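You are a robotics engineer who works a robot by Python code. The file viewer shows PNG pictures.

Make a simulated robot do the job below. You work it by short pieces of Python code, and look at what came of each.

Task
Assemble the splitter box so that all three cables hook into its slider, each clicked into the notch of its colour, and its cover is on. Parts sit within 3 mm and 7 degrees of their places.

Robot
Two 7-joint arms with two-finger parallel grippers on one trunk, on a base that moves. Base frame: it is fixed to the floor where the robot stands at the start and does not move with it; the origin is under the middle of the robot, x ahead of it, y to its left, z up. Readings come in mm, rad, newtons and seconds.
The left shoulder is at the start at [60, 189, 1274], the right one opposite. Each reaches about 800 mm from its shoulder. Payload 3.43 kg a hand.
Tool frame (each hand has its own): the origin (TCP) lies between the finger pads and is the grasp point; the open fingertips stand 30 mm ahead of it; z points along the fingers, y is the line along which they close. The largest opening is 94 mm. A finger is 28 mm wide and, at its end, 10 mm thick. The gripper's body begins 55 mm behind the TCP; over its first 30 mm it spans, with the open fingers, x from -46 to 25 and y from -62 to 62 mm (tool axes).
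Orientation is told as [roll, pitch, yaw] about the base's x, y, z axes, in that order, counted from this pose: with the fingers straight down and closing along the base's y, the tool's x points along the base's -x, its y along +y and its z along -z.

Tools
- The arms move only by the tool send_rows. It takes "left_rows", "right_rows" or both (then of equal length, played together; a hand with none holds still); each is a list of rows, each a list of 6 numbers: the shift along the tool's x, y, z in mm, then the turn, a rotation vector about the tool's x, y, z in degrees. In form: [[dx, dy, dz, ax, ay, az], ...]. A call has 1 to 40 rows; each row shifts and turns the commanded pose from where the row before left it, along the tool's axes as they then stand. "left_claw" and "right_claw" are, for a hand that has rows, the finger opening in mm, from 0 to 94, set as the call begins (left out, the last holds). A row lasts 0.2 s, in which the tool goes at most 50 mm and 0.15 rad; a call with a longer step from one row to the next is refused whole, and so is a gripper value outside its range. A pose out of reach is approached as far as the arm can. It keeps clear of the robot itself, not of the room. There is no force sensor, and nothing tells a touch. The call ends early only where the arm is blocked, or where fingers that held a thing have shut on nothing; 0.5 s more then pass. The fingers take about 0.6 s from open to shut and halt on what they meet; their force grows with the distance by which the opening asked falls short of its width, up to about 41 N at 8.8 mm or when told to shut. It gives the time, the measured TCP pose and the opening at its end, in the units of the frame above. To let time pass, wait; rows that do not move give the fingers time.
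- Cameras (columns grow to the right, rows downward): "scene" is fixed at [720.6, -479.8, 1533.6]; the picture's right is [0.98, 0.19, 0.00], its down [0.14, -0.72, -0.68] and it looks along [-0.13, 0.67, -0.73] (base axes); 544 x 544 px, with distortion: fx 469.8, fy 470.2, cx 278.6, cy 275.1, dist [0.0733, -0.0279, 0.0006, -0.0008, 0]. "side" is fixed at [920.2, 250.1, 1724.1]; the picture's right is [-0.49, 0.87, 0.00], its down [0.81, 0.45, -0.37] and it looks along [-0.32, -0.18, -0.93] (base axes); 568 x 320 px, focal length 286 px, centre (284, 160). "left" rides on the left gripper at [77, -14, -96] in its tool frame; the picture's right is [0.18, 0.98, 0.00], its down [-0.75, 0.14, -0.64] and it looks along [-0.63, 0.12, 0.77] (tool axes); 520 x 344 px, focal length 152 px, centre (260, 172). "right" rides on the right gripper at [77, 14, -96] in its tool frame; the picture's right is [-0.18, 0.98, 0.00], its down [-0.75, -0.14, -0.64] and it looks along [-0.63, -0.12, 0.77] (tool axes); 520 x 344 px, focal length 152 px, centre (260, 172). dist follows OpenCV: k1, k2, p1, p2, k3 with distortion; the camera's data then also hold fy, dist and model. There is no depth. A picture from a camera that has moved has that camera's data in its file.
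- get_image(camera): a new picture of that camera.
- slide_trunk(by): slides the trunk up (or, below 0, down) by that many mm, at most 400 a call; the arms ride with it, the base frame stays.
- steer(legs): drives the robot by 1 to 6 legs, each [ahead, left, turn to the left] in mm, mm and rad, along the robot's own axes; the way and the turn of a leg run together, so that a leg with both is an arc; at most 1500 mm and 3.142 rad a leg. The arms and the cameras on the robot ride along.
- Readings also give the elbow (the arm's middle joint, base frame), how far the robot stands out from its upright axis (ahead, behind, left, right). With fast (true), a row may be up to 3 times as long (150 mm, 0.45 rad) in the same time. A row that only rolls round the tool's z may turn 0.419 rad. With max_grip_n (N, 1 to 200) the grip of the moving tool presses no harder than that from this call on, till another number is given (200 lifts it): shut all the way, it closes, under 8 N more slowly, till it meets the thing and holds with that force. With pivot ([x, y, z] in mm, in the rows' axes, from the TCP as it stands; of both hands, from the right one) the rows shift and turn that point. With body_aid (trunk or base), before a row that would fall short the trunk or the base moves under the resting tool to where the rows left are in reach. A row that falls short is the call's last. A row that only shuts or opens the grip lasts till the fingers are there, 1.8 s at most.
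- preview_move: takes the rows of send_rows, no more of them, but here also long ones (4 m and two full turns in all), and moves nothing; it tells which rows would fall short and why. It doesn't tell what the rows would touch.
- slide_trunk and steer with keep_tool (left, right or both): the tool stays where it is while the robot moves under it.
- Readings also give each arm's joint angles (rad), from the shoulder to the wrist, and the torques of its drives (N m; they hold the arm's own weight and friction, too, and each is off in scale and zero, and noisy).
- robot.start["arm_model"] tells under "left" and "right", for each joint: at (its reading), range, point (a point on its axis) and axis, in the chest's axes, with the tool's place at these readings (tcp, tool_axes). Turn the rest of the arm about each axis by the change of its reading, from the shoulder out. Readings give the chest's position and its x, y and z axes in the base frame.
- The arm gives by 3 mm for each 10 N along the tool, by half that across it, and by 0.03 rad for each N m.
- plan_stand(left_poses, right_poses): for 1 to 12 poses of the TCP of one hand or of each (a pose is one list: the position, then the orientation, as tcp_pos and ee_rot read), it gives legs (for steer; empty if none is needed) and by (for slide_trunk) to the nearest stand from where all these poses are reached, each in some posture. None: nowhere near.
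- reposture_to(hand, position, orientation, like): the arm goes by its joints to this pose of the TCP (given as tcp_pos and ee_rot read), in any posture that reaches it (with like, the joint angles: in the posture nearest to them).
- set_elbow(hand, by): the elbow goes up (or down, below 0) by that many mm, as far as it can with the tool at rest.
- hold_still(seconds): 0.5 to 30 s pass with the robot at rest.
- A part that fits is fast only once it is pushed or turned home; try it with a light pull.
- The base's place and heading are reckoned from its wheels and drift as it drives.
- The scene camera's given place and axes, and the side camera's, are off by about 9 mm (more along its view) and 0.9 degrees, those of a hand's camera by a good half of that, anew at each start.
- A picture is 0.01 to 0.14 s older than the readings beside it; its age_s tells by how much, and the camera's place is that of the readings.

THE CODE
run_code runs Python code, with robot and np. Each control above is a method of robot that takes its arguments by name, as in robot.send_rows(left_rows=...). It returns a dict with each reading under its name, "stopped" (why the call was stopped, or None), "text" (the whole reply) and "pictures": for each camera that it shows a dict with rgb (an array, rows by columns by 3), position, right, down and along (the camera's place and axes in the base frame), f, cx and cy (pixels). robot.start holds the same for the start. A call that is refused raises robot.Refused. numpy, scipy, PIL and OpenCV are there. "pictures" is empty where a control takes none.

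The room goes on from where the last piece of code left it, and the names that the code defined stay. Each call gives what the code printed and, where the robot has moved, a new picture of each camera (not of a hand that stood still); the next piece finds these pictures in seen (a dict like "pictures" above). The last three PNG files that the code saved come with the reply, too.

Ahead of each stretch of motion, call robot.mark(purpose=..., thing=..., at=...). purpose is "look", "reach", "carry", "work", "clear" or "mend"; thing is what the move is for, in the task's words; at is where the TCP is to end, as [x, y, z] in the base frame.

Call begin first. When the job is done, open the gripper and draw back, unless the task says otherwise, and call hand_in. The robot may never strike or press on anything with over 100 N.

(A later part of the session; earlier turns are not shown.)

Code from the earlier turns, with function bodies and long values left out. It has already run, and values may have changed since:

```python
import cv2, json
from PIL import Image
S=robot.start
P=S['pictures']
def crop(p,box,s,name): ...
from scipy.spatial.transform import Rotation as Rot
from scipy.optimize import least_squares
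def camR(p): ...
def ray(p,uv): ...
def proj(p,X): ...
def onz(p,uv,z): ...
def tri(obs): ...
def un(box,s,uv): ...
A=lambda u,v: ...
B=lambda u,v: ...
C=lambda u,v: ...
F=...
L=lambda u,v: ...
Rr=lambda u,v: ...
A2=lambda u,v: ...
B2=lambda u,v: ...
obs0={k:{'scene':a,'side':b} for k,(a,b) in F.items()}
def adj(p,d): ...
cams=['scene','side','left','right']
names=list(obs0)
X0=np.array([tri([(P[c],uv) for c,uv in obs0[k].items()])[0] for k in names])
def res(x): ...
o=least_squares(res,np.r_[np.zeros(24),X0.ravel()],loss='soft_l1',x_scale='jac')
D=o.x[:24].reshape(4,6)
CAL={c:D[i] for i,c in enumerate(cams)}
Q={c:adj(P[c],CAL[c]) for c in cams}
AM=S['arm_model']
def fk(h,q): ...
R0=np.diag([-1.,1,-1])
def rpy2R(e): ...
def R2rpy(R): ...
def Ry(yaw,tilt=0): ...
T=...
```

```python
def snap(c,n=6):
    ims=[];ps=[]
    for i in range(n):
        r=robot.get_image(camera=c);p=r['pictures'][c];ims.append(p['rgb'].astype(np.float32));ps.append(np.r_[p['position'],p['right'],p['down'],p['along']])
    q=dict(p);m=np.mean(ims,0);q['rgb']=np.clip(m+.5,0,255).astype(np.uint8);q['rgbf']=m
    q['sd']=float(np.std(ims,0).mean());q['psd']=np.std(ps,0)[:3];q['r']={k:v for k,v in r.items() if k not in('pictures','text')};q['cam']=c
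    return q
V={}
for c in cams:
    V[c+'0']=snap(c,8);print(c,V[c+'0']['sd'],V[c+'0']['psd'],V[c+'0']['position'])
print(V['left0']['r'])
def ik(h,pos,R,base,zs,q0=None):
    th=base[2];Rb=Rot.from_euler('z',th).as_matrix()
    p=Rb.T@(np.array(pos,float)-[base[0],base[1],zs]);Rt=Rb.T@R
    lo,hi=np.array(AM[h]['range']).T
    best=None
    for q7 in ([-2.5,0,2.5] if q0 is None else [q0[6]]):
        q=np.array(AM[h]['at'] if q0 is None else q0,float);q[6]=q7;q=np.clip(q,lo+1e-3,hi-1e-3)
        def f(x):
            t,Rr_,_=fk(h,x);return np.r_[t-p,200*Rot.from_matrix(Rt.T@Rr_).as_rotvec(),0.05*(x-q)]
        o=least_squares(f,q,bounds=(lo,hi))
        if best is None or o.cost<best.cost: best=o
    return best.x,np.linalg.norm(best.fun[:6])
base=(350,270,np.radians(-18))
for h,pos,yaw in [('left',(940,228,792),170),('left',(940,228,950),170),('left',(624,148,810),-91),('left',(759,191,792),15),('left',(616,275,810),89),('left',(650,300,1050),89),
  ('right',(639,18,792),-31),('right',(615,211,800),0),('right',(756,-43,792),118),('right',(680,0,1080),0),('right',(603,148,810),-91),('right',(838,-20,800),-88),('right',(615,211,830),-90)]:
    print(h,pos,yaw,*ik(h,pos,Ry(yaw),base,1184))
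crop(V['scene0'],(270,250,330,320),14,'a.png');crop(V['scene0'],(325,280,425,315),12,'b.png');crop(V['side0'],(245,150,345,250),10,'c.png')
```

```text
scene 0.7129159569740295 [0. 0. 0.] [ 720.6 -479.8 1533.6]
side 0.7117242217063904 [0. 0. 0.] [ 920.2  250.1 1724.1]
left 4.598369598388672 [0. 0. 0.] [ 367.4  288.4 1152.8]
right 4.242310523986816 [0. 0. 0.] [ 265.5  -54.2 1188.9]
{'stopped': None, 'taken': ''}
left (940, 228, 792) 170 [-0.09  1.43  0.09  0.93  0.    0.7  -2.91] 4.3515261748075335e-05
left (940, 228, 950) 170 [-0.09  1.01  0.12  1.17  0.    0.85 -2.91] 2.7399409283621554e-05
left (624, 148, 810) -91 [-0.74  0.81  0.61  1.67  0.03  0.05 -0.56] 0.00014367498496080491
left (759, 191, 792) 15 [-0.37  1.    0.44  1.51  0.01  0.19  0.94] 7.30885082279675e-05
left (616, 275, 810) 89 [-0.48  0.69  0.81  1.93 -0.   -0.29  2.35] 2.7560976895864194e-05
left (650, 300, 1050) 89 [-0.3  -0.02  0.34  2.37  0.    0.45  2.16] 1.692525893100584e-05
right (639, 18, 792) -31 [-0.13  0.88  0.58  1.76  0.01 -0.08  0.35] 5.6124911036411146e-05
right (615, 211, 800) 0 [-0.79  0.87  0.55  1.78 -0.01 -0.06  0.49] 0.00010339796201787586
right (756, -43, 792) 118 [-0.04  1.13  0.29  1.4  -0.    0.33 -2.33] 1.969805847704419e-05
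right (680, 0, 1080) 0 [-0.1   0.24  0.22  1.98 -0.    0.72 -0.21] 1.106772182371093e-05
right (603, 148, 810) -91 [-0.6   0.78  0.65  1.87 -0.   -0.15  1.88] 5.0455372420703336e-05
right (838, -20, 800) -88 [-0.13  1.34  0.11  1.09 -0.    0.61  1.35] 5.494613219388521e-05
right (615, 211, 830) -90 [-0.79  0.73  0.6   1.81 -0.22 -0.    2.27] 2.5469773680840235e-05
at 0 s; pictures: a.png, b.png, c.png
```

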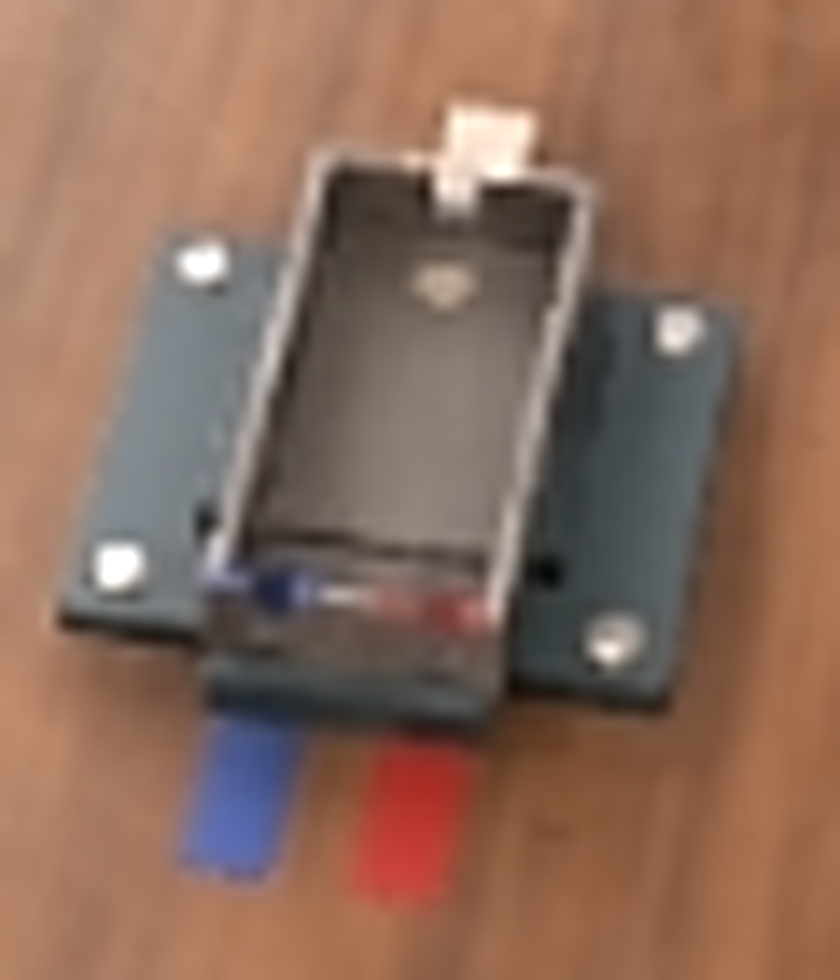

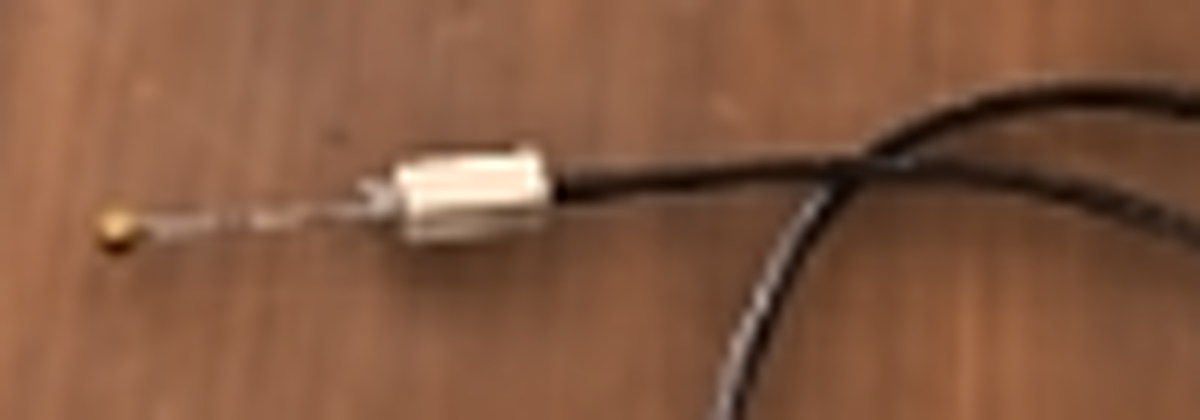

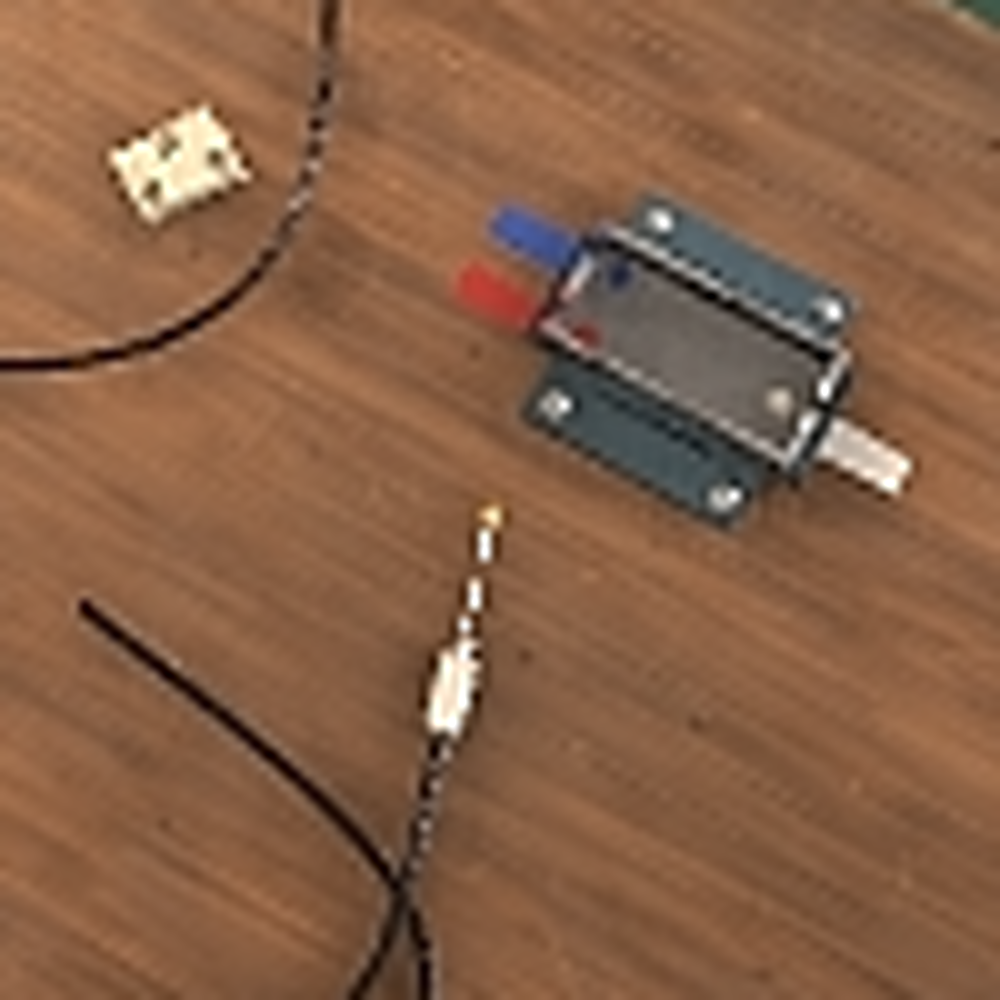

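```python
th=np.radians(-18)-0.004
Vm=np.array([[np.sin(th)/th,-(1-np.cos(th))/th],[(1-np.cos(th))/th,np.sin(th)/th]])
al=np.linalg.solve(Vm,[352,268]);print(al)
robot.mark(purpose='reach',thing='slider',at=[655,93,1003])
r=robot.steer(legs=[[float(al[0]),float(al[1]),float(th)]]);print(r['text'])
if not r['stopped']:
    V['right1']=snap('right',10);V['left1']=snap('left',10);V['right1']['r']=r;V['left1']['r']=r
    r=robot.slide_trunk(by=-90);print(r['text'])
    V['right2']=snap('right',10);V['left2']=snap('left',10);V['right2']['r']=r;V['left2']['r']=r
last=r
```

```text
[306.39 321.73]
clock: 2.8
left_tcp_pos: [859.4, 433.0, 1057.1]
left_ee_rot: [0.002, 0.001, -0.295]
left_finger_gap: 93.5
left_joint angles: [0.29, 0.576, 0.321, 1.716, 0.0, 0.529, -0.29]
left_joint torques: [0.79, -11.59, -7.67, -3.5, -0.06, 0.11, 0.2]
left_elbow: [692.6, 433.6, 1478.4]
right_tcp_pos: [654.4, 107.3, 1092.2]
right_ee_rot: [-0.001, 0.002, -0.294]
right_finger_gap: 93.7
right_joint angles: [-0.401, 0.284, 0.356, 2.098, -0.002, 0.405, 0.403]
right_joint torques: [-0.2, -7.62, -7.99, -1.56, 0.0, -0.02, 0.22]
right_elbow: [515.7, 95.5, 1533.8]
trunk travel left (down, up): [-846.0, 144.0]
robot x, y, heading: [347.2, 273.2, -0.291]
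stands out: [493.0, 261.0, 364.0, 275.0]
chest position: [348.5, 273.1, 1273.9]
chest axes: [[0.9572, -0.2895, -0.0004], [0.2895, 0.9572, 0.0007], [0.0002, -0.0008, 1.0]]
clock: 4.4
left_tcp_pos: [860.4, 436.2, 967.5]
left_ee_rot: [0.0, 0.001, -0.293]
left_finger_gap: 93.5
left_joint angles: [0.29, 0.578, 0.321, 1.712, 0.002, 0.529, -0.291]
left_joint torques: [-0.24, -11.8, -7.34, -3.06, -0.2, 0.06, 0.25]
left_elbow: [693.3, 436.6, 1389.9]
right_tcp_pos: [655.9, 108.7, 1003.1]
right_ee_rot: [-0.003, 0.004, -0.292]
right_finger_gap: 93.7
right_joint angles: [-0.401, 0.283, 0.356, 2.096, 0.0, 0.405, 0.401]
right_joint torques: [0.56, -7.8, -8.05, -2.1, 0.07, -0.08, 0.13]
right_elbow: [518.5, 93.7, 1445.2]
trunk travel left (down, up): [-756.0, 234.0]
robot x, y, heading: [347.1, 273.2, -0.291]
stands out: [495.0, 261.0, 366.0, 274.0]
chest position: [349.8, 274.3, 1184.5]
chest axes: [[0.9572, -0.2894, -0.0013], [0.2894, 0.9572, -0.0006], [0.0014, 0.0002, 1.0]]
at 4 s; pictures: scene, right, left, side
```

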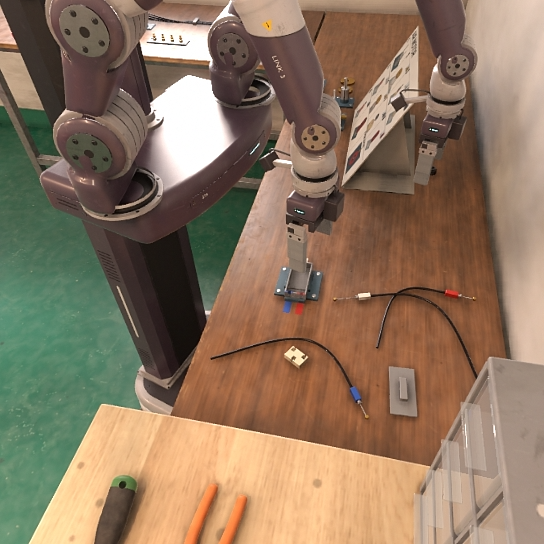

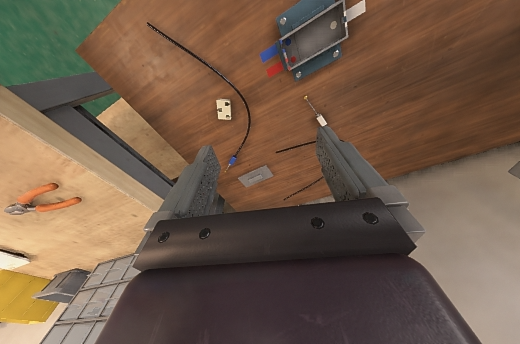

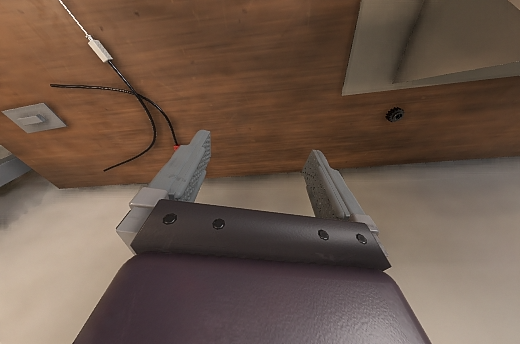

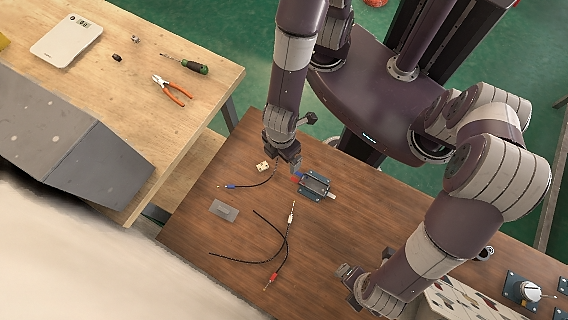

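```python
def ortho(p,c,half,z,s,name=None,grid=10,yaw=0,gain=1.0,marks=None):
    hx,hy=(half,half) if np.isscalar(half) else half
    xs=(np.arange(int(2*hx*s))-hx*s)/s;ys=-(np.arange(int(2*hy*s))-hy*s)/s
    gx,gy=np.meshgrid(xs,ys);ca,sa=np.cos(np.radians(yaw)),np.sin(np.radians(yaw))
    X=np.c_[c[0]+ca*gx.ravel()-sa*gy.ravel(),c[1]+sa*gx.ravel()+ca*gy.ravel(),np.full(gx.size,float(z))]
    uv=fproj(p,X).reshape(*gx.shape,2).astype(np.float32)
    src=p.get('rgbf',p['rgb']).astype(np.float32)
    im=np.clip(cv2.remap(src,uv[...,0],uv[...,1],cv2.INTER_CUBIC)*gain,0,255).astype(np.uint8)
    if grid:
        for g in np.arange(-(hx//grid)*grid,hx+.1,grid):
            u=int(round((g+hx)*s));cv2.putText(im,'%d'%g,(u-8,12),0,.4,(255,255,0),1)
            for g2 in np.arange(-(hy//grid)*grid,hy+.1,grid):
                v=int(round((hy-g2)*s));cv2.drawMarker(im,(u,v),(0,255,255),cv2.MARKER_CROSS,5,1)
        for g2 in np.arange(-(hy//grid)*grid,hy+.1,grid): cv2.putText(im,'%d'%g2,(2,int((hy-g2)*s)+4),0,.4,(255,255,0),1)
    if name: Image.fromarray(im).save(name)
    return im
def fproj(p,X):
    Xc=(np.atleast_2d(X)-np.array(p['position']))@camR(p);x=Xc[:,0]/Xc[:,2];y=Xc[:,1]/Xc[:,2]
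    if 'dist' in p:
        k1,k2,p1,p2,k3=p['dist'];r2=x*x+y*y;f=1+k1*r2+k2*r2**2+k3*r2**3
        x,y=x*f+2*p1*x*y+p2*(r2+2*x*x),y*f+p1*(r2+2*y*y)+2*p2*x*y
    return np.c_[p['f']*x+p['cx'],p.get('fy',p['f'])*y+p['cy']]
crop(V['right2'],(245,0,375,135),8,'a.png')
crop(V['right2'],(200,85,300,195),9,'b.png')
crop(V['right1'],(150,0,370,170),5,'c.png')
for k in ['right1','right2','left1','left2']: print(k,V[k]['position'])
```

```text
right1 [ 584.3  142.7 1189.3]
right2 [ 585.6  144.  1099.8]
left1 [ 781.9  441.7 1155.5]
left2 [ 782.4  443.  1064. ]
at 4 s; pictures: a.png, b.png, c.png
```

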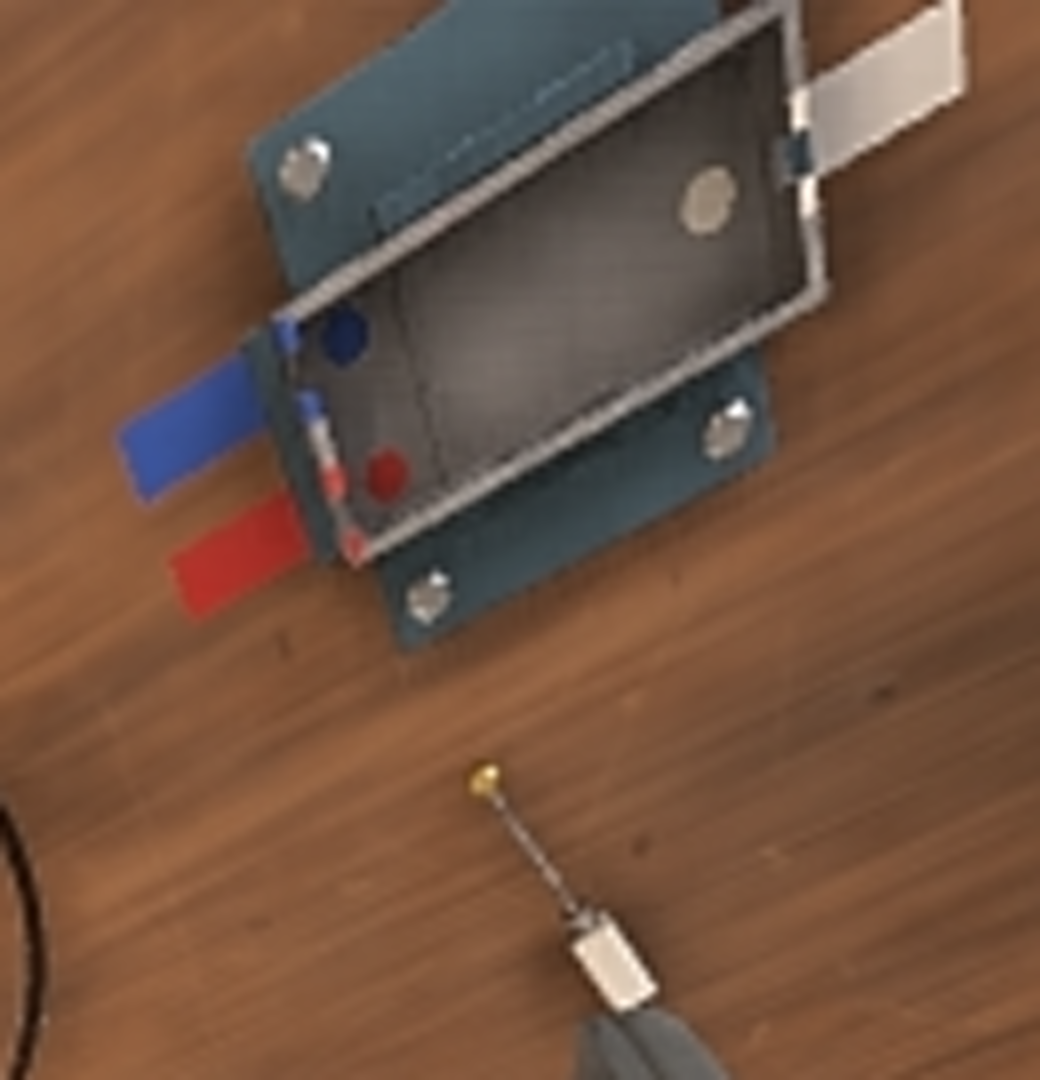

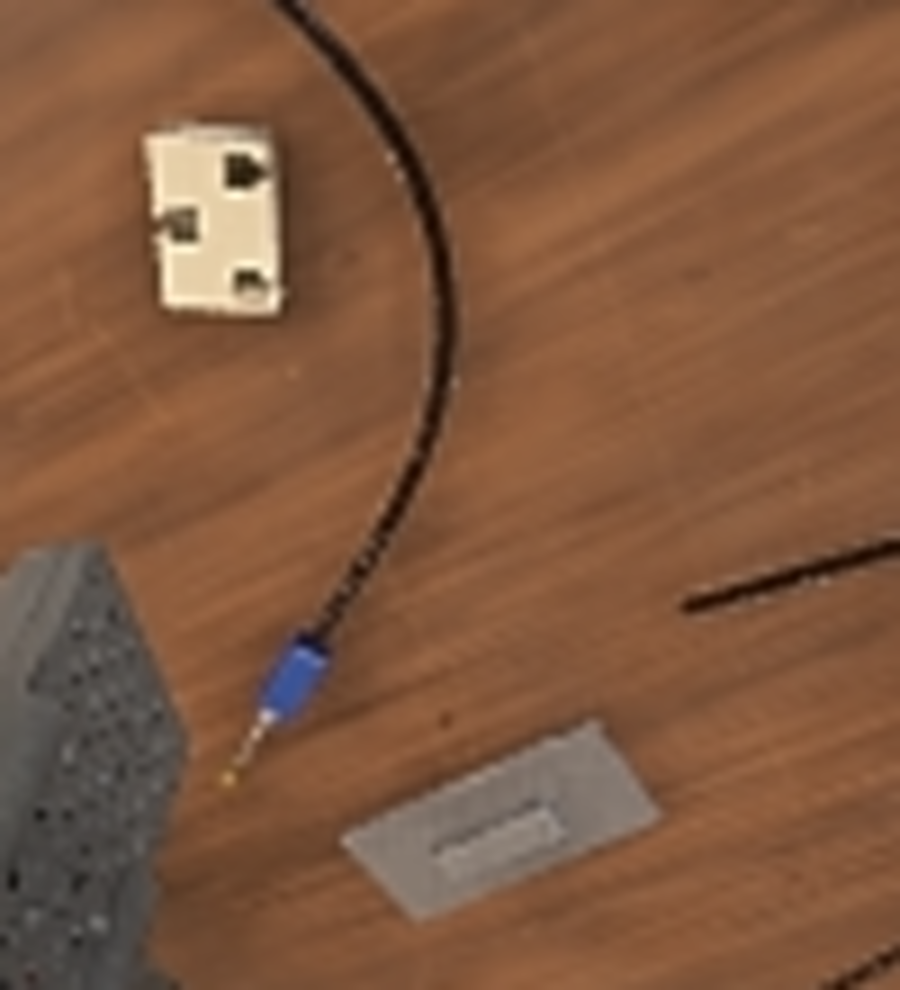

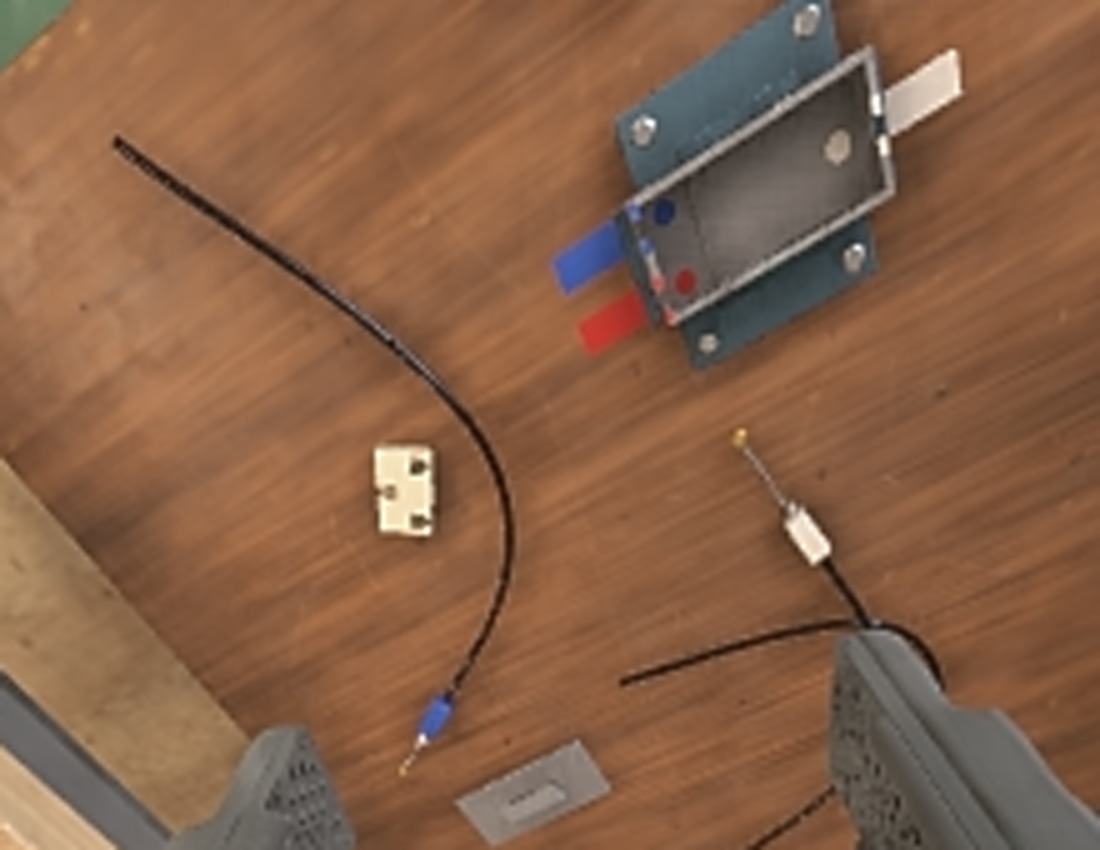

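```python
a_=lambda u,v:un((245,0),8,(u,v)); b_=lambda u,v:un((200,85),9,(u,v)); c_=lambda u,v:un((150,0),5,(u,v))
q2=adj(V['right2'],CAL['right']);q1=adj(V['right1'],CAL['right'])
print(onz(q2,a_(304,168),766),onz(q2,a_(430,596),766),onz(q2,a_(728,430),766),onz(q2,a_(484,779),765),onz(q2,b_(227,779),766))
print(onz(q1,c_(643,130),766),onz(q1,c_(708,343),766),onz(q1,c_(854,256),766),onz(q1,c_(739,437),765),onz(q1,c_(403,770),766))
ims=[ortho(adj(V[k],CAL[V[k]['cam']]),(740,210),(320,380),760,.75,grid=0) for k in ['scene0','side0','right1','right2','left1','left2']]
Image.fromarray(np.vstack([np.hstack(ims[:3]),np.hstack(ims[3:])])).save('a.png')
```

```text
[581.74 183.16 766.  ] [661.03 182.84 766.  ] [661.08 249.51 766.  ] [705.36 182.82 765.  ] [791.46 -76.85 766.  ]
[580.34 183.69 766.  ] [659.66 182.62 766.  ] [658.9  249.69 766.  ] [703.5  183.16 765.  ] [789.34 -75.43 766.  ]
at 4 s; pictures: a.png
```

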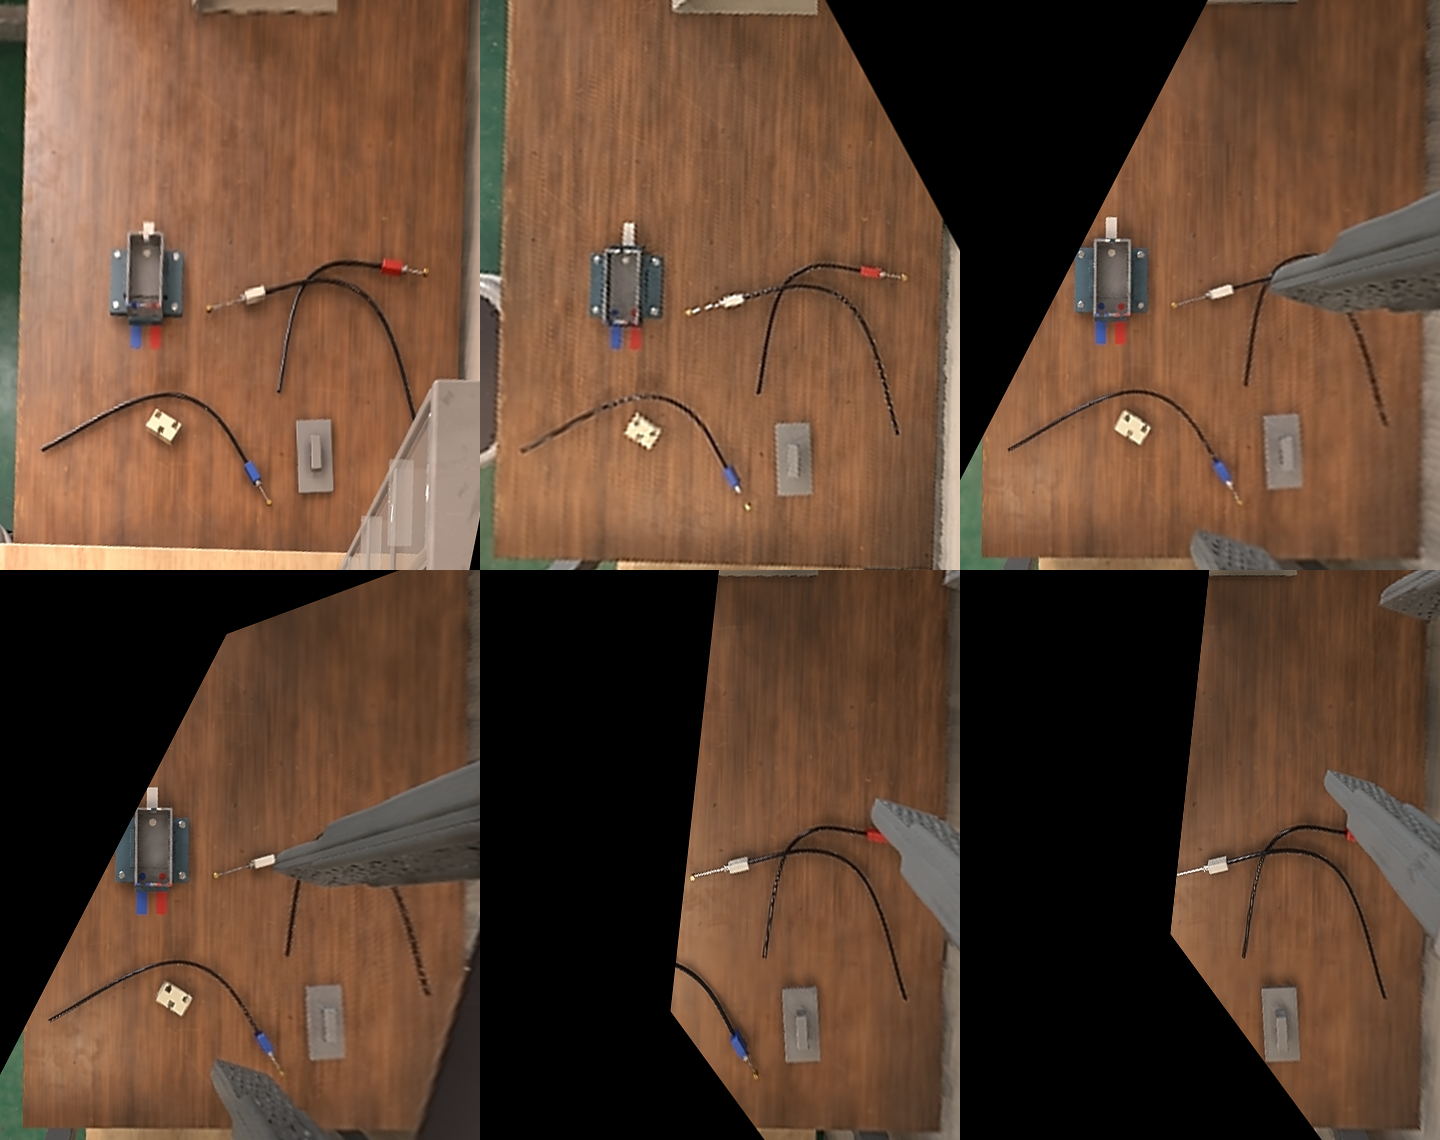

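```python
import time, itertools
from scipy import ndimage as ndi
V['left0']['r']=S;V['right0']['r']=S
def T_(R,t):
    T=np.eye(4);T[:3,:3]=R;T[:3,3]=t;return T
def dT(d): return T_(Rot.from_rotvec(d[3:6]).as_matrix(),d[:3])
def lg(T): return np.r_[T[:3,3],Rot.from_matrix(T[:3,:3]).as_rotvec()]
inv=np.linalg.inv
def Tread(r,h): return T_(rpy2R(r[h+'_ee_rot']),r[h+'_tcp_pos'])
def Tpic(p): return T_(camR(p),p['position'])
def withT(p,T):
    q=dict(p);q['position']=T[:3,3];q['right'],q['down'],q['along']=T[:3,:3].T;return q
def nominal():
    out={}
    for h in ('left','right'):
        Ts=[inv(Tread(v['r'],h))@Tpic(v) for v in V.values() if v['cam']==h]
        out[h]=T_(Rot.from_matrix([T[:3,:3] for T in Ts]).mean().as_matrix(),np.mean([T[:3,3] for T in Ts],0))
    return out
HN=nominal();print(HN)
HN['left'][:3,3]=[77,-14,-96];HN['right'][:3,3]=[77,14,-96]
G0=T_(Rot.from_euler('z',0.02).as_matrix(),[0,0,0]);G0[:3,3]=np.array([660.3,182.7,0])-G0[:3,:3]@[652.8,176.8,0]
ST={'HE':{h:CAL[h].copy() for h in('left','right')},'G':np.array([G0[0,3],G0[1,3],.02]),'zt':760.,'C':{}}
for k,v in V.items():
    T=Tpic(v)@dT(CAL[v['cam']]);ST['C'][k]=G0@T if k.endswith('0') and len(k)==len(v['cam'])+1 else T
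def cam(k): return withT(V[k],ST['C'][k])
GX,GY=np.meshgrid(np.arange(455,1020,1.),np.arange(-135,560,1.))
def woodmask(v):
    if 'wm' not in v:
        f=cv2.GaussianBlur(v['rgbf'],(0,0),.6)+1;rg=f[...,1]/f[...,0];bg=f[...,2]/f[...,0]
        m=(rg>.55)&(rg<.78)&(bg>.3)&(bg<.68)&(f[...,0]>65)&(f[...,0]<225)
        g=f[...,0];m&=g>.72*cv2.medianBlur(np.clip(g,0,255).astype(np.uint8),9)
        m=ndi.binary_opening(~ndi.binary_opening(~m,np.ones((1,1))),iterations=2)
        v['wm']=ndi.binary_erosion(m,iterations=2).astype(np.float32)
    return v['wm']
def plane(k):
    p=cam(k);X=np.c_[GX.ravel(),GY.ravel(),np.full(GX.size,ST['zt'])]
    uv=fproj(p,X).reshape(*GX.shape,2).astype(np.float32);front=((X-p['position'])@p['along']>20).reshape(GX.shape)
    g=np.log(p['rgbf'][...,:2].sum(2)+5).astype(np.float32)
    I=cv2.remap(g,uv[...,0],uv[...,1],cv2.INTER_CUBIC);M=(cv2.remap(woodmask(V[k]),uv[...,0],uv[...,1],cv2.INTER_LINEAR)>.99)&front
    J=np.stack([np.gradient(uv,axis=1),np.gradient(uv,axis=0)],-1);a=(J**2).sum((2,3));d=np.abs(J[...,0,0]*J[...,1,1]-J[...,0,1]*J[...,1,0])
    smin=np.sqrt(np.maximum(a/2-np.sqrt(np.maximum(a*a/4-d*d,0)),1e-6))
    M=ndi.binary_erosion(M,iterations=3)
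    return I,M,1/smin
def band(I,M,s):
    M=M.astype(np.float32);f=lambda s:cv2.GaussianBlur(I*M,(0,0),s)/(cv2.GaussianBlur(M,(0,0),s)+1e-4)
    return (f(s)-f(s*2+2.5))*M
def match(ka,kb,PL,W=24,step=36):
    (Ia,Ma,Ra),(Ib,Mb,Rb)=PL[ka],PL[kb];M=Ma&Mb;out=[];Bd={}
    pa,pb=cam(ka),cam(kb);Me=ndi.binary_erosion(M,iterations=3)
    for y in range(W+6,GX.shape[0]-W-6,step):
        for x in range(W+6,GX.shape[1]-W-6,step):
            m=Me[y-W:y+W+1,x-W:x+W+1]
            if m.mean()<.45: continue
            rs=max(Ra[y,x],Rb[y,x])
            if rs>4.5: continue
            s=1.0 if rs<1.5 else 1.6 if rs<2.6 else 2.4
            if s not in Bd: Bd[s]=(band(Ia,M,s),band(Ib,M,s))
            Ba,Bb=Bd[s];a=Ba[y-W:y+W+1,x-W:x+W+1];gy,gx=np.gradient(a);J=np.c_[gx[m],gy[m]];av=a[m]
            cc=cv2.matchTemplate(Bb[y-W-5:y+W+6,x-W-5:x+W+6],(a*m).astype(np.float32),cv2.TM_CCORR_NORMED);iy,ix=np.unravel_index(cc.argmax(),cc.shape)
            d=np.array([ix-5.,iy-5.]);H=J.T@J
            for it in range(8):
                bv=cv2.getRectSubPix(Bb,(2*W+1,2*W+1),(x+d[0],y+d[1]))[m];bv=bv*np.linalg.norm(av)/(np.linalg.norm(bv)+1e-9)
                st=np.linalg.solve(H+1e-9*np.eye(2),J.T@(av-bv));d+=st
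                if abs(st).max()<.01 or abs(d).max()>7: break
            nc=av@bv/(av@av+1e-12)
            if nc<.75 or abs(d).max()>6.5: continue
            cov=np.var(av-bv)*inv(H)*(4*np.pi*s*s)+np.eye(2)*(.06*rs)**2
            yy,xx=np.nonzero(m);c=np.array([GX[y,x]+xx.mean()-W,GY[y,x]+yy.mean()-W,ST['zt']])
            na=(c-pa['position'])@camR(pa);nb=(c+[d[0],d[1],0]-pb['position'])@camR(pb)
            out.append((na/na[2],nb/nb[2],np.linalg.cholesky(inv(cov)).T))
    if len(out)<3: return None
    return tuple(np.array(z) for z in zip(*out))
MT={};PTS={}
def rematch(keys,others=None):
    others=list(V) if others is None else others
    PL={k:plane(k) for k in set(keys)|set(others)}
    done=set()
    for a in keys:
        for b in others:
            key=tuple(sorted((a,b)))
            if a==b or key in done: continue
            done.add(key);m=match(*key,PL)
            if m: MT[key]=m
            else: MT.pop(key,None)
PRE={'scene0','side0','left0','right0'}
def nrm(p,uv):
    o,v=ray(p,uv);n=v@camR(p);return n/n[2]
def solve(iters=6,verbose=True):
    ks=list(V);pn=list(PTS);n=16+6*len(ks)+3*len(pn);ix={k:16+6*i for i,k in enumerate(ks)};ip={k:16+6*len(ks)+3*i for i,k in enumerate(pn)}
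    ST.setdefault('X',{})
    for k in pn: ST['X'][k]=tri([(cam(c),uv) for c,uv in PTS[k].items()])[0]
    for it in range(iters):
        H=np.zeros((n,n));g=np.zeros(n);stat={}
        def add(f,idx,rob=0,w0=1.):
            m=len(idx);r=f(np.zeros(m));J=np.array([(f(np.eye(m)[i]*1e-5)-r)/1e-5 for i in range(m)]).T
            w=np.full(len(r),w0)
            if rob: w=w0*np.repeat(1/(1+(r.reshape(-1,2)**2).sum(1)/rob**2),2)
            H[np.ix_(idx,idx)]+=J.T@(J*w[:,None]);g[idx]+=J.T@(r*w);return r
        deg={k:sum(k in key for key in MT) for k in ks}
        for (a,b),(na,nb,Wm) in MT.items():
            def f(x):
                Ta=ST['C'][a]@dT(x[:6]);Tb=ST['C'][b]@dT(x[6:12]);z=ST['zt']+x[12]
                va=na@Ta[:3,:3].T;vb=nb@Tb[:3,:3].T
                d=(Ta[:2,3]+va[:,:2]*((z-Ta[2,3])/va[:,2:]))-(Tb[:2,3]+vb[:,:2]*((z-Tb[2,3])/vb[:,2:]))
                sc=(ST['C'][a][2,3]+ST['C'][b][2,3]-2*ST['zt'])/(Ta[2,3]+Tb[2,3]-2*z)
                return np.einsum('nij,nj->ni',Wm,d*sc).ravel()
            r=add(f,np.r_[ix[a]:ix[a]+6,ix[b]:ix[b]+6,15],2,min(1,2/np.sqrt(deg[a]*deg[b])));stat[(a,b)]=(len(na),np.median(abs(r)))
        pr={}
        for k in pn:
            for c,uv in PTS[k].items():
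                nn=nrm(V[c],uv)
                def f(x):
                    Xc=inv(ST['C'][c]@dT(x[:6]))@np.r_[ST['X'][k]+x[6:],1];return (Xc[:2]/Xc[2]-nn[:2])*V[c]['f']/.35
                pr[(k,c)]=add(f,np.r_[ix[c]:ix[c]+6,ip[k]:ip[k]+3],2.5)*.35
        dev={}
        for k in ks:
            v=V[k];c=v['cam'];hi=0 if c=='left' else 6
            def f(x):
                T=ST['C'][k]@dT(x[:6]);Gv=ST['G']+x[12:15]
                if k in PRE: T=inv(dT([Gv[0],Gv[1],0,0,0,Gv[2]]))@T
                if c in HN:
                    T=T@inv(dT(ST['HE'][c]+x[6:12]));s=np.r_[[.6]*3,[.002]*3]*v.get('loose',1)
                    return np.r_[lg(inv(Tpic(v))@T)/s,lg(inv(Tread(v['r'],c))@T@inv(HN[c]))/s]
                return lg(inv(Tpic(v))@T)/np.r_[6,6,9,[.012]*3]
            dev[k]=add(f,np.r_[ix[k]:ix[k]+6,hi:hi+6,12:15])
        for c,hi in(('left',0),('right',6)): add(lambda x:(ST['HE'][c]+x)/np.r_[3,3,4.5,[.006]*3],np.r_[hi:hi+6])
        if 'extra' in ST: add(lambda x:ST['extra'](ST['HE']['left']+x[:6],ST['HE']['right']+x[6:]),np.r_[0:12])
        add(lambda x:(ST['G']+x)/[20,20,.04],np.r_[12:15])
        d=-np.linalg.solve(H+1e-9*np.eye(n),g)
        ST['HE']['left']=ST['HE']['left']+d[:6];ST['HE']['right']=ST['HE']['right']+d[6:12];ST['G']=ST['G']+d[12:15];ST['zt']+=d[15]
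        for k in ks: ST['C'][k]=ST['C'][k]@dT(d[ix[k]:ix[k]+6])
        for k in pn: ST['X'][k]=ST['X'][k]+d[ip[k]:ip[k]+3]
    sd=np.sqrt(np.diag(inv(H)));ST['stat']=stat;ST['dev']=dev;ST['pr']=pr
    if verbose:
        u=np.r_[1,1,1,57.3,57.3,57.3]
        print('HE L',ST['HE']['left']*u,'sd',sd[:6]*u);print('HE R',ST['HE']['right']*u,'sd',sd[6:12]*u);print('G',ST['G']*[1,1,57.3],'zt %.2f +- %.2f'%(ST['zt'],sd[15]))
for k in ['s1','s2','s3','s4','wn','bn','rn','lc','cab','board']: PTS[k]={c+'0':uv for c,uv in obs0[k].items()}
PTS['s4'].update(right1=c_(643,130),right2=a_(304,168));PTS['s3'].update(right1=c_(708,343),right2=a_(430,596));PTS['s2'].update(right1=c_(854,256),right2=a_(728,430));PTS['s1'].update(right1=c_(807,20))
PTS['wn'].update(right1=c_(739,437),right2=a_(484,779));PTS['bn'].update(right1=c_(403,770),right2=b_(227,779))
t=time.time();solve(3)
for i in range(2): rematch(list(V));solve(4);print(time.time()-t)
print({k:(a,round(b,2)) for k,(a,b) in ST['stat'].items()})
for k,v in ST['dev'].items(): print(k,v)
print(ST['X'])
```

```text
{'left': array([[  0.18,  -0.75,  -0.63,  77.33],
       [  0.98,   0.14,   0.12, -14.67],
       [  0.  ,  -0.64,   0.77, -97.03],
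       [  0.  ,   0.  ,   0.  ,   1.  ]]), 'right': array([[ -0.18,  -0.75,  -0.63,  77.74],
       [  0.98,  -0.14,  -0.12,  13.92],
       [ -0.  ,  -0.64,   0.77, -96.37],
       [  0.  ,   0.  ,   0.  ,   1.  ]])}
Traceback (most recent call last):
  File "code10", line 141, in <module>
    t=time.time();solve(3)
                  ~~~~~^^^
  File "code10", line 134, in solve
    sd=np.sqrt(np.diag(inv(H)));ST['stat']=stat;ST['dev']=dev;ST['pr']=pr
                       ~~~^^^
numpy.linalg.LinAlgError: Singular matrix
at 4 s; pictures: none, as the robot has not moved
```

```python
t=time.time()
for i in range(3): rematch(list(V));solve(4);print(time.time()-t)
print({k:(a,round(float(b),2)) for k,(a,b) in ST['stat'].items()})
for k,v in ST['dev'].items(): print(k,v)
print(ST['X'])
```

```text
HE L [ 0.26  0.97 -0.16  0.3   0.37 -0.13] sd [2.09 2.05 2.66 0.06 0.13 0.15]
HE R [-0.3   0.77  3.9  -0.47 -0.06 -0.24] sd [2.07 2.04 2.62 0.05 0.13 0.15]
G [ 8.08 -3.34  0.95] zt 759.62 +- 2.83
2.555345296859741
HE L [ 0.29  1.13 -0.13  0.35  0.36 -0.13] sd [2.09 2.05 2.66 0.05 0.13 0.15]
HE R [-0.33  0.68  3.89 -0.47 -0.07 -0.24] sd [2.07 2.04 2.62 0.05 0.13 0.15]
G [ 7.99 -3.12  0.95] zt 759.57 +- 2.83
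5.023843765258789
HE L [ 0.29  1.15 -0.12  0.35  0.36 -0.13] sd [2.09 2.05 2.66 0.05 0.13 0.15]
HE R [-0.33  0.67  3.89 -0.47 -0.07 -0.23] sd [2.07 2.04 2.62 0.05 0.13 0.15]
G [ 8.   -3.1   0.94] zt 759.57 +- 2.83
7.35025954246521
{('scene0', 'side0'): (169, 0.37), ('left0', 'scene0'): (60, 0.39), ('right0', 'scene0'): (20, 0.61), ('right1', 'scene0'): (133, 0.44), ('left1', 'scene0'): (98, 0.39), ('right2', 'scene0'): (123, 0.43), ('left2', 'scene0'): (83, 0.36), ('left0', 'side0'): (85, 0.34), ('right0', 'side0'): (47, 0.39), ('right1', 'side0'): (120, 0.38), ('left1', 'side0'): (97, 0.3), ('right2', 'side0'): (109, 0.34), ('left2', 'side0'): (84, 0.35), ('left0', 'right0'): (49, 0.41), ('left0', 'right1'): (37, 0.62), ('left0', 'right2'): (28, 0.67), ('right0', 'right1'): (11, 0.9), ('right0', 'right2'): (7, 0.87), ('left1', 'right1'): (82, 0.45), ('right1', 'right2'): (131, 0.27), ('left2', 'right1'): (69, 0.45), ('left1', 'right2'): (85, 0.43), ('left1', 'left2'): (95, 0.32), ('left2', 'right2'): (75, 0.42)}
scene0 [-1.2   0.41 -0.27  0.35 -0.36  2.14]
side0 [ 0.88 -0.11 -0.26 -0.23  0.38  0.87]
left0 [-0.6   0.52  0.41 -0.06 -0.55  0.51  1.69 -0.16 -0.62 -0.73 -0.06 -0.11]
right0 [-0.2   0.58  1.48 -0.04 -0.3   0.24  0.23  1.06  1.37  0.85  0.71 -0.31]
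right1 [ 0.68 -0.08 -0.01 -0.86  0.32 -0.32  0.74 -0.11 -1.63 -0.13 -0.32 -0.23]
left1 [ 0.8  -1.67  1.11  0.22  1.07 -0.54  0.42  0.67 -1.92  0.31  0.21 -0.46]
right2 [ 0.02  0.22  0.44  0.52  0.05 -0.03  0.78 -1.16 -0.69 -0.64 -0.76  0.4 ]
left2 [ 1.21  0.46  1.18  0.17 -0.05 -0.03 -1.24 -2.09 -0.02  0.17  0.23  0.23]
{'s1': array([581.47, 251.19, 764.66]), 's2': array([659.55, 249.53, 766.21]), 's3': array([659.36, 183.06, 766.87]), 's4': array([581.01, 183.78, 766.99]), 'wn': array([704.07, 183.29, 763.73]), 'bn': array([788.4 , -74.38, 767.55]), 'rn': array([989.97, 235.2 , 766.67]), 'lc': array([ 392.7 , -192.04,  894.72]), 'cab': array([ 852.5 , -223.81, 1192.72]), 'board': array([676.96, 584.81, 762.32])}
at 4 s; pictures: none, as the robot has not moved
```

```python
s14=lambda u,v:un((270,250),14,(u,v)); s10=lambda u,v:un((245,150),10,(u,v))
def T3(d): 
    X,e=tri([(cam(k),uv) for k,uv in d.items()]);return X,np.round(e,2)
print('wdot',T3({'scene0':s14(443,285),'side0':s10(780,399),'right1':c_(837,147),'right2':a_(709,200),'left0':L(775,544)}))
print('rdot',T3({'side0':s10(584,335),'right1':c_(686,282),'right2':a_(387,475),'scene0':s14(440,607)}))
print('bdot',T3({'side0':s10(618,273),'right1':c_(664,211),'right2':a_(345,336),'scene0':s14(287,592)}))
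for nm,d in {'c1':dict(scene0=s14(322,157),right1=c_(866,53),right2=a_(785,5)),'c2':dict(scene0=s14(590,186),right1=c_(888,191),right2=a_(818,293)),
 'c3':dict(scene0=s14(497,615),right1=c_(672,321),right2=a_(358,556)),'c4':dict(scene0=s14(213,582),right1=c_(631,204),right2=a_(283,320)),
 'sl1':dict(scene0=A(265,846),right1=c_(431,452),right2=b_(272,141)),'sl2':dict(scene0=A(387,933),right1=c_(432,536),right2=b_(281,316)),
 'sl3':dict(scene0=A(314,1005),right1=c_(381,532),right2=b_(164,307)),'sl4':dict(scene0=A(192,914),right1=c_(374,448),right2=b_(144,133))}.items(): print(nm,T3(d))
Image.fromarray(np.hstack([ortho(cam(k),(648,25),40,770,8) for k in['right2','scene0']])).save('a.png')
Image.fromarray(np.hstack([ortho(cam(k),(620,217),(30,60),784,8) for k in['right2','right1','scene0']])).save('b.png')
```

```text
wdot (array([620.8 , 250.92, 768.51]), array([0.4 , 0.78, 0.37, 0.54, 0.43]))
rdot (array([633.12, 181.15, 770.69]), array([0.55, 0.56, 0.21, 0.95]))
bdot (array([607.67, 181.23, 769.53]), array([0.81, 0.65, 0.3 , 0.71]))
c1 (array([599.93, 262.58, 782.43]), array([0.68, 0.19, 0.85]))
c2 (array([642.42, 262.22, 783.35]), array([0.46, 0.71, 0.4 ]))
c3 (array([642.16, 169.89, 783.33]), array([0.39, 0.13, 0.37]))
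c4 (array([598.93, 169.87, 782.28]), array([0.04, 0.33, 0.3 ]))
sl1 (array([638.65,  45.86, 769.29]), array([0.5 , 0.28, 0.23]))
sl2 (array([672.03,  25.31, 771.39]), array([0.67, 0.45, 0.64]))
sl3 (array([657.86,   2.24, 771.63]), array([0.28, 0.51, 0.24]))
sl4 (array([624.4 ,  22.21, 770.81]), array([0.15, 0.13, 0.25]))
at 4 s; pictures: a.png, b.png
```

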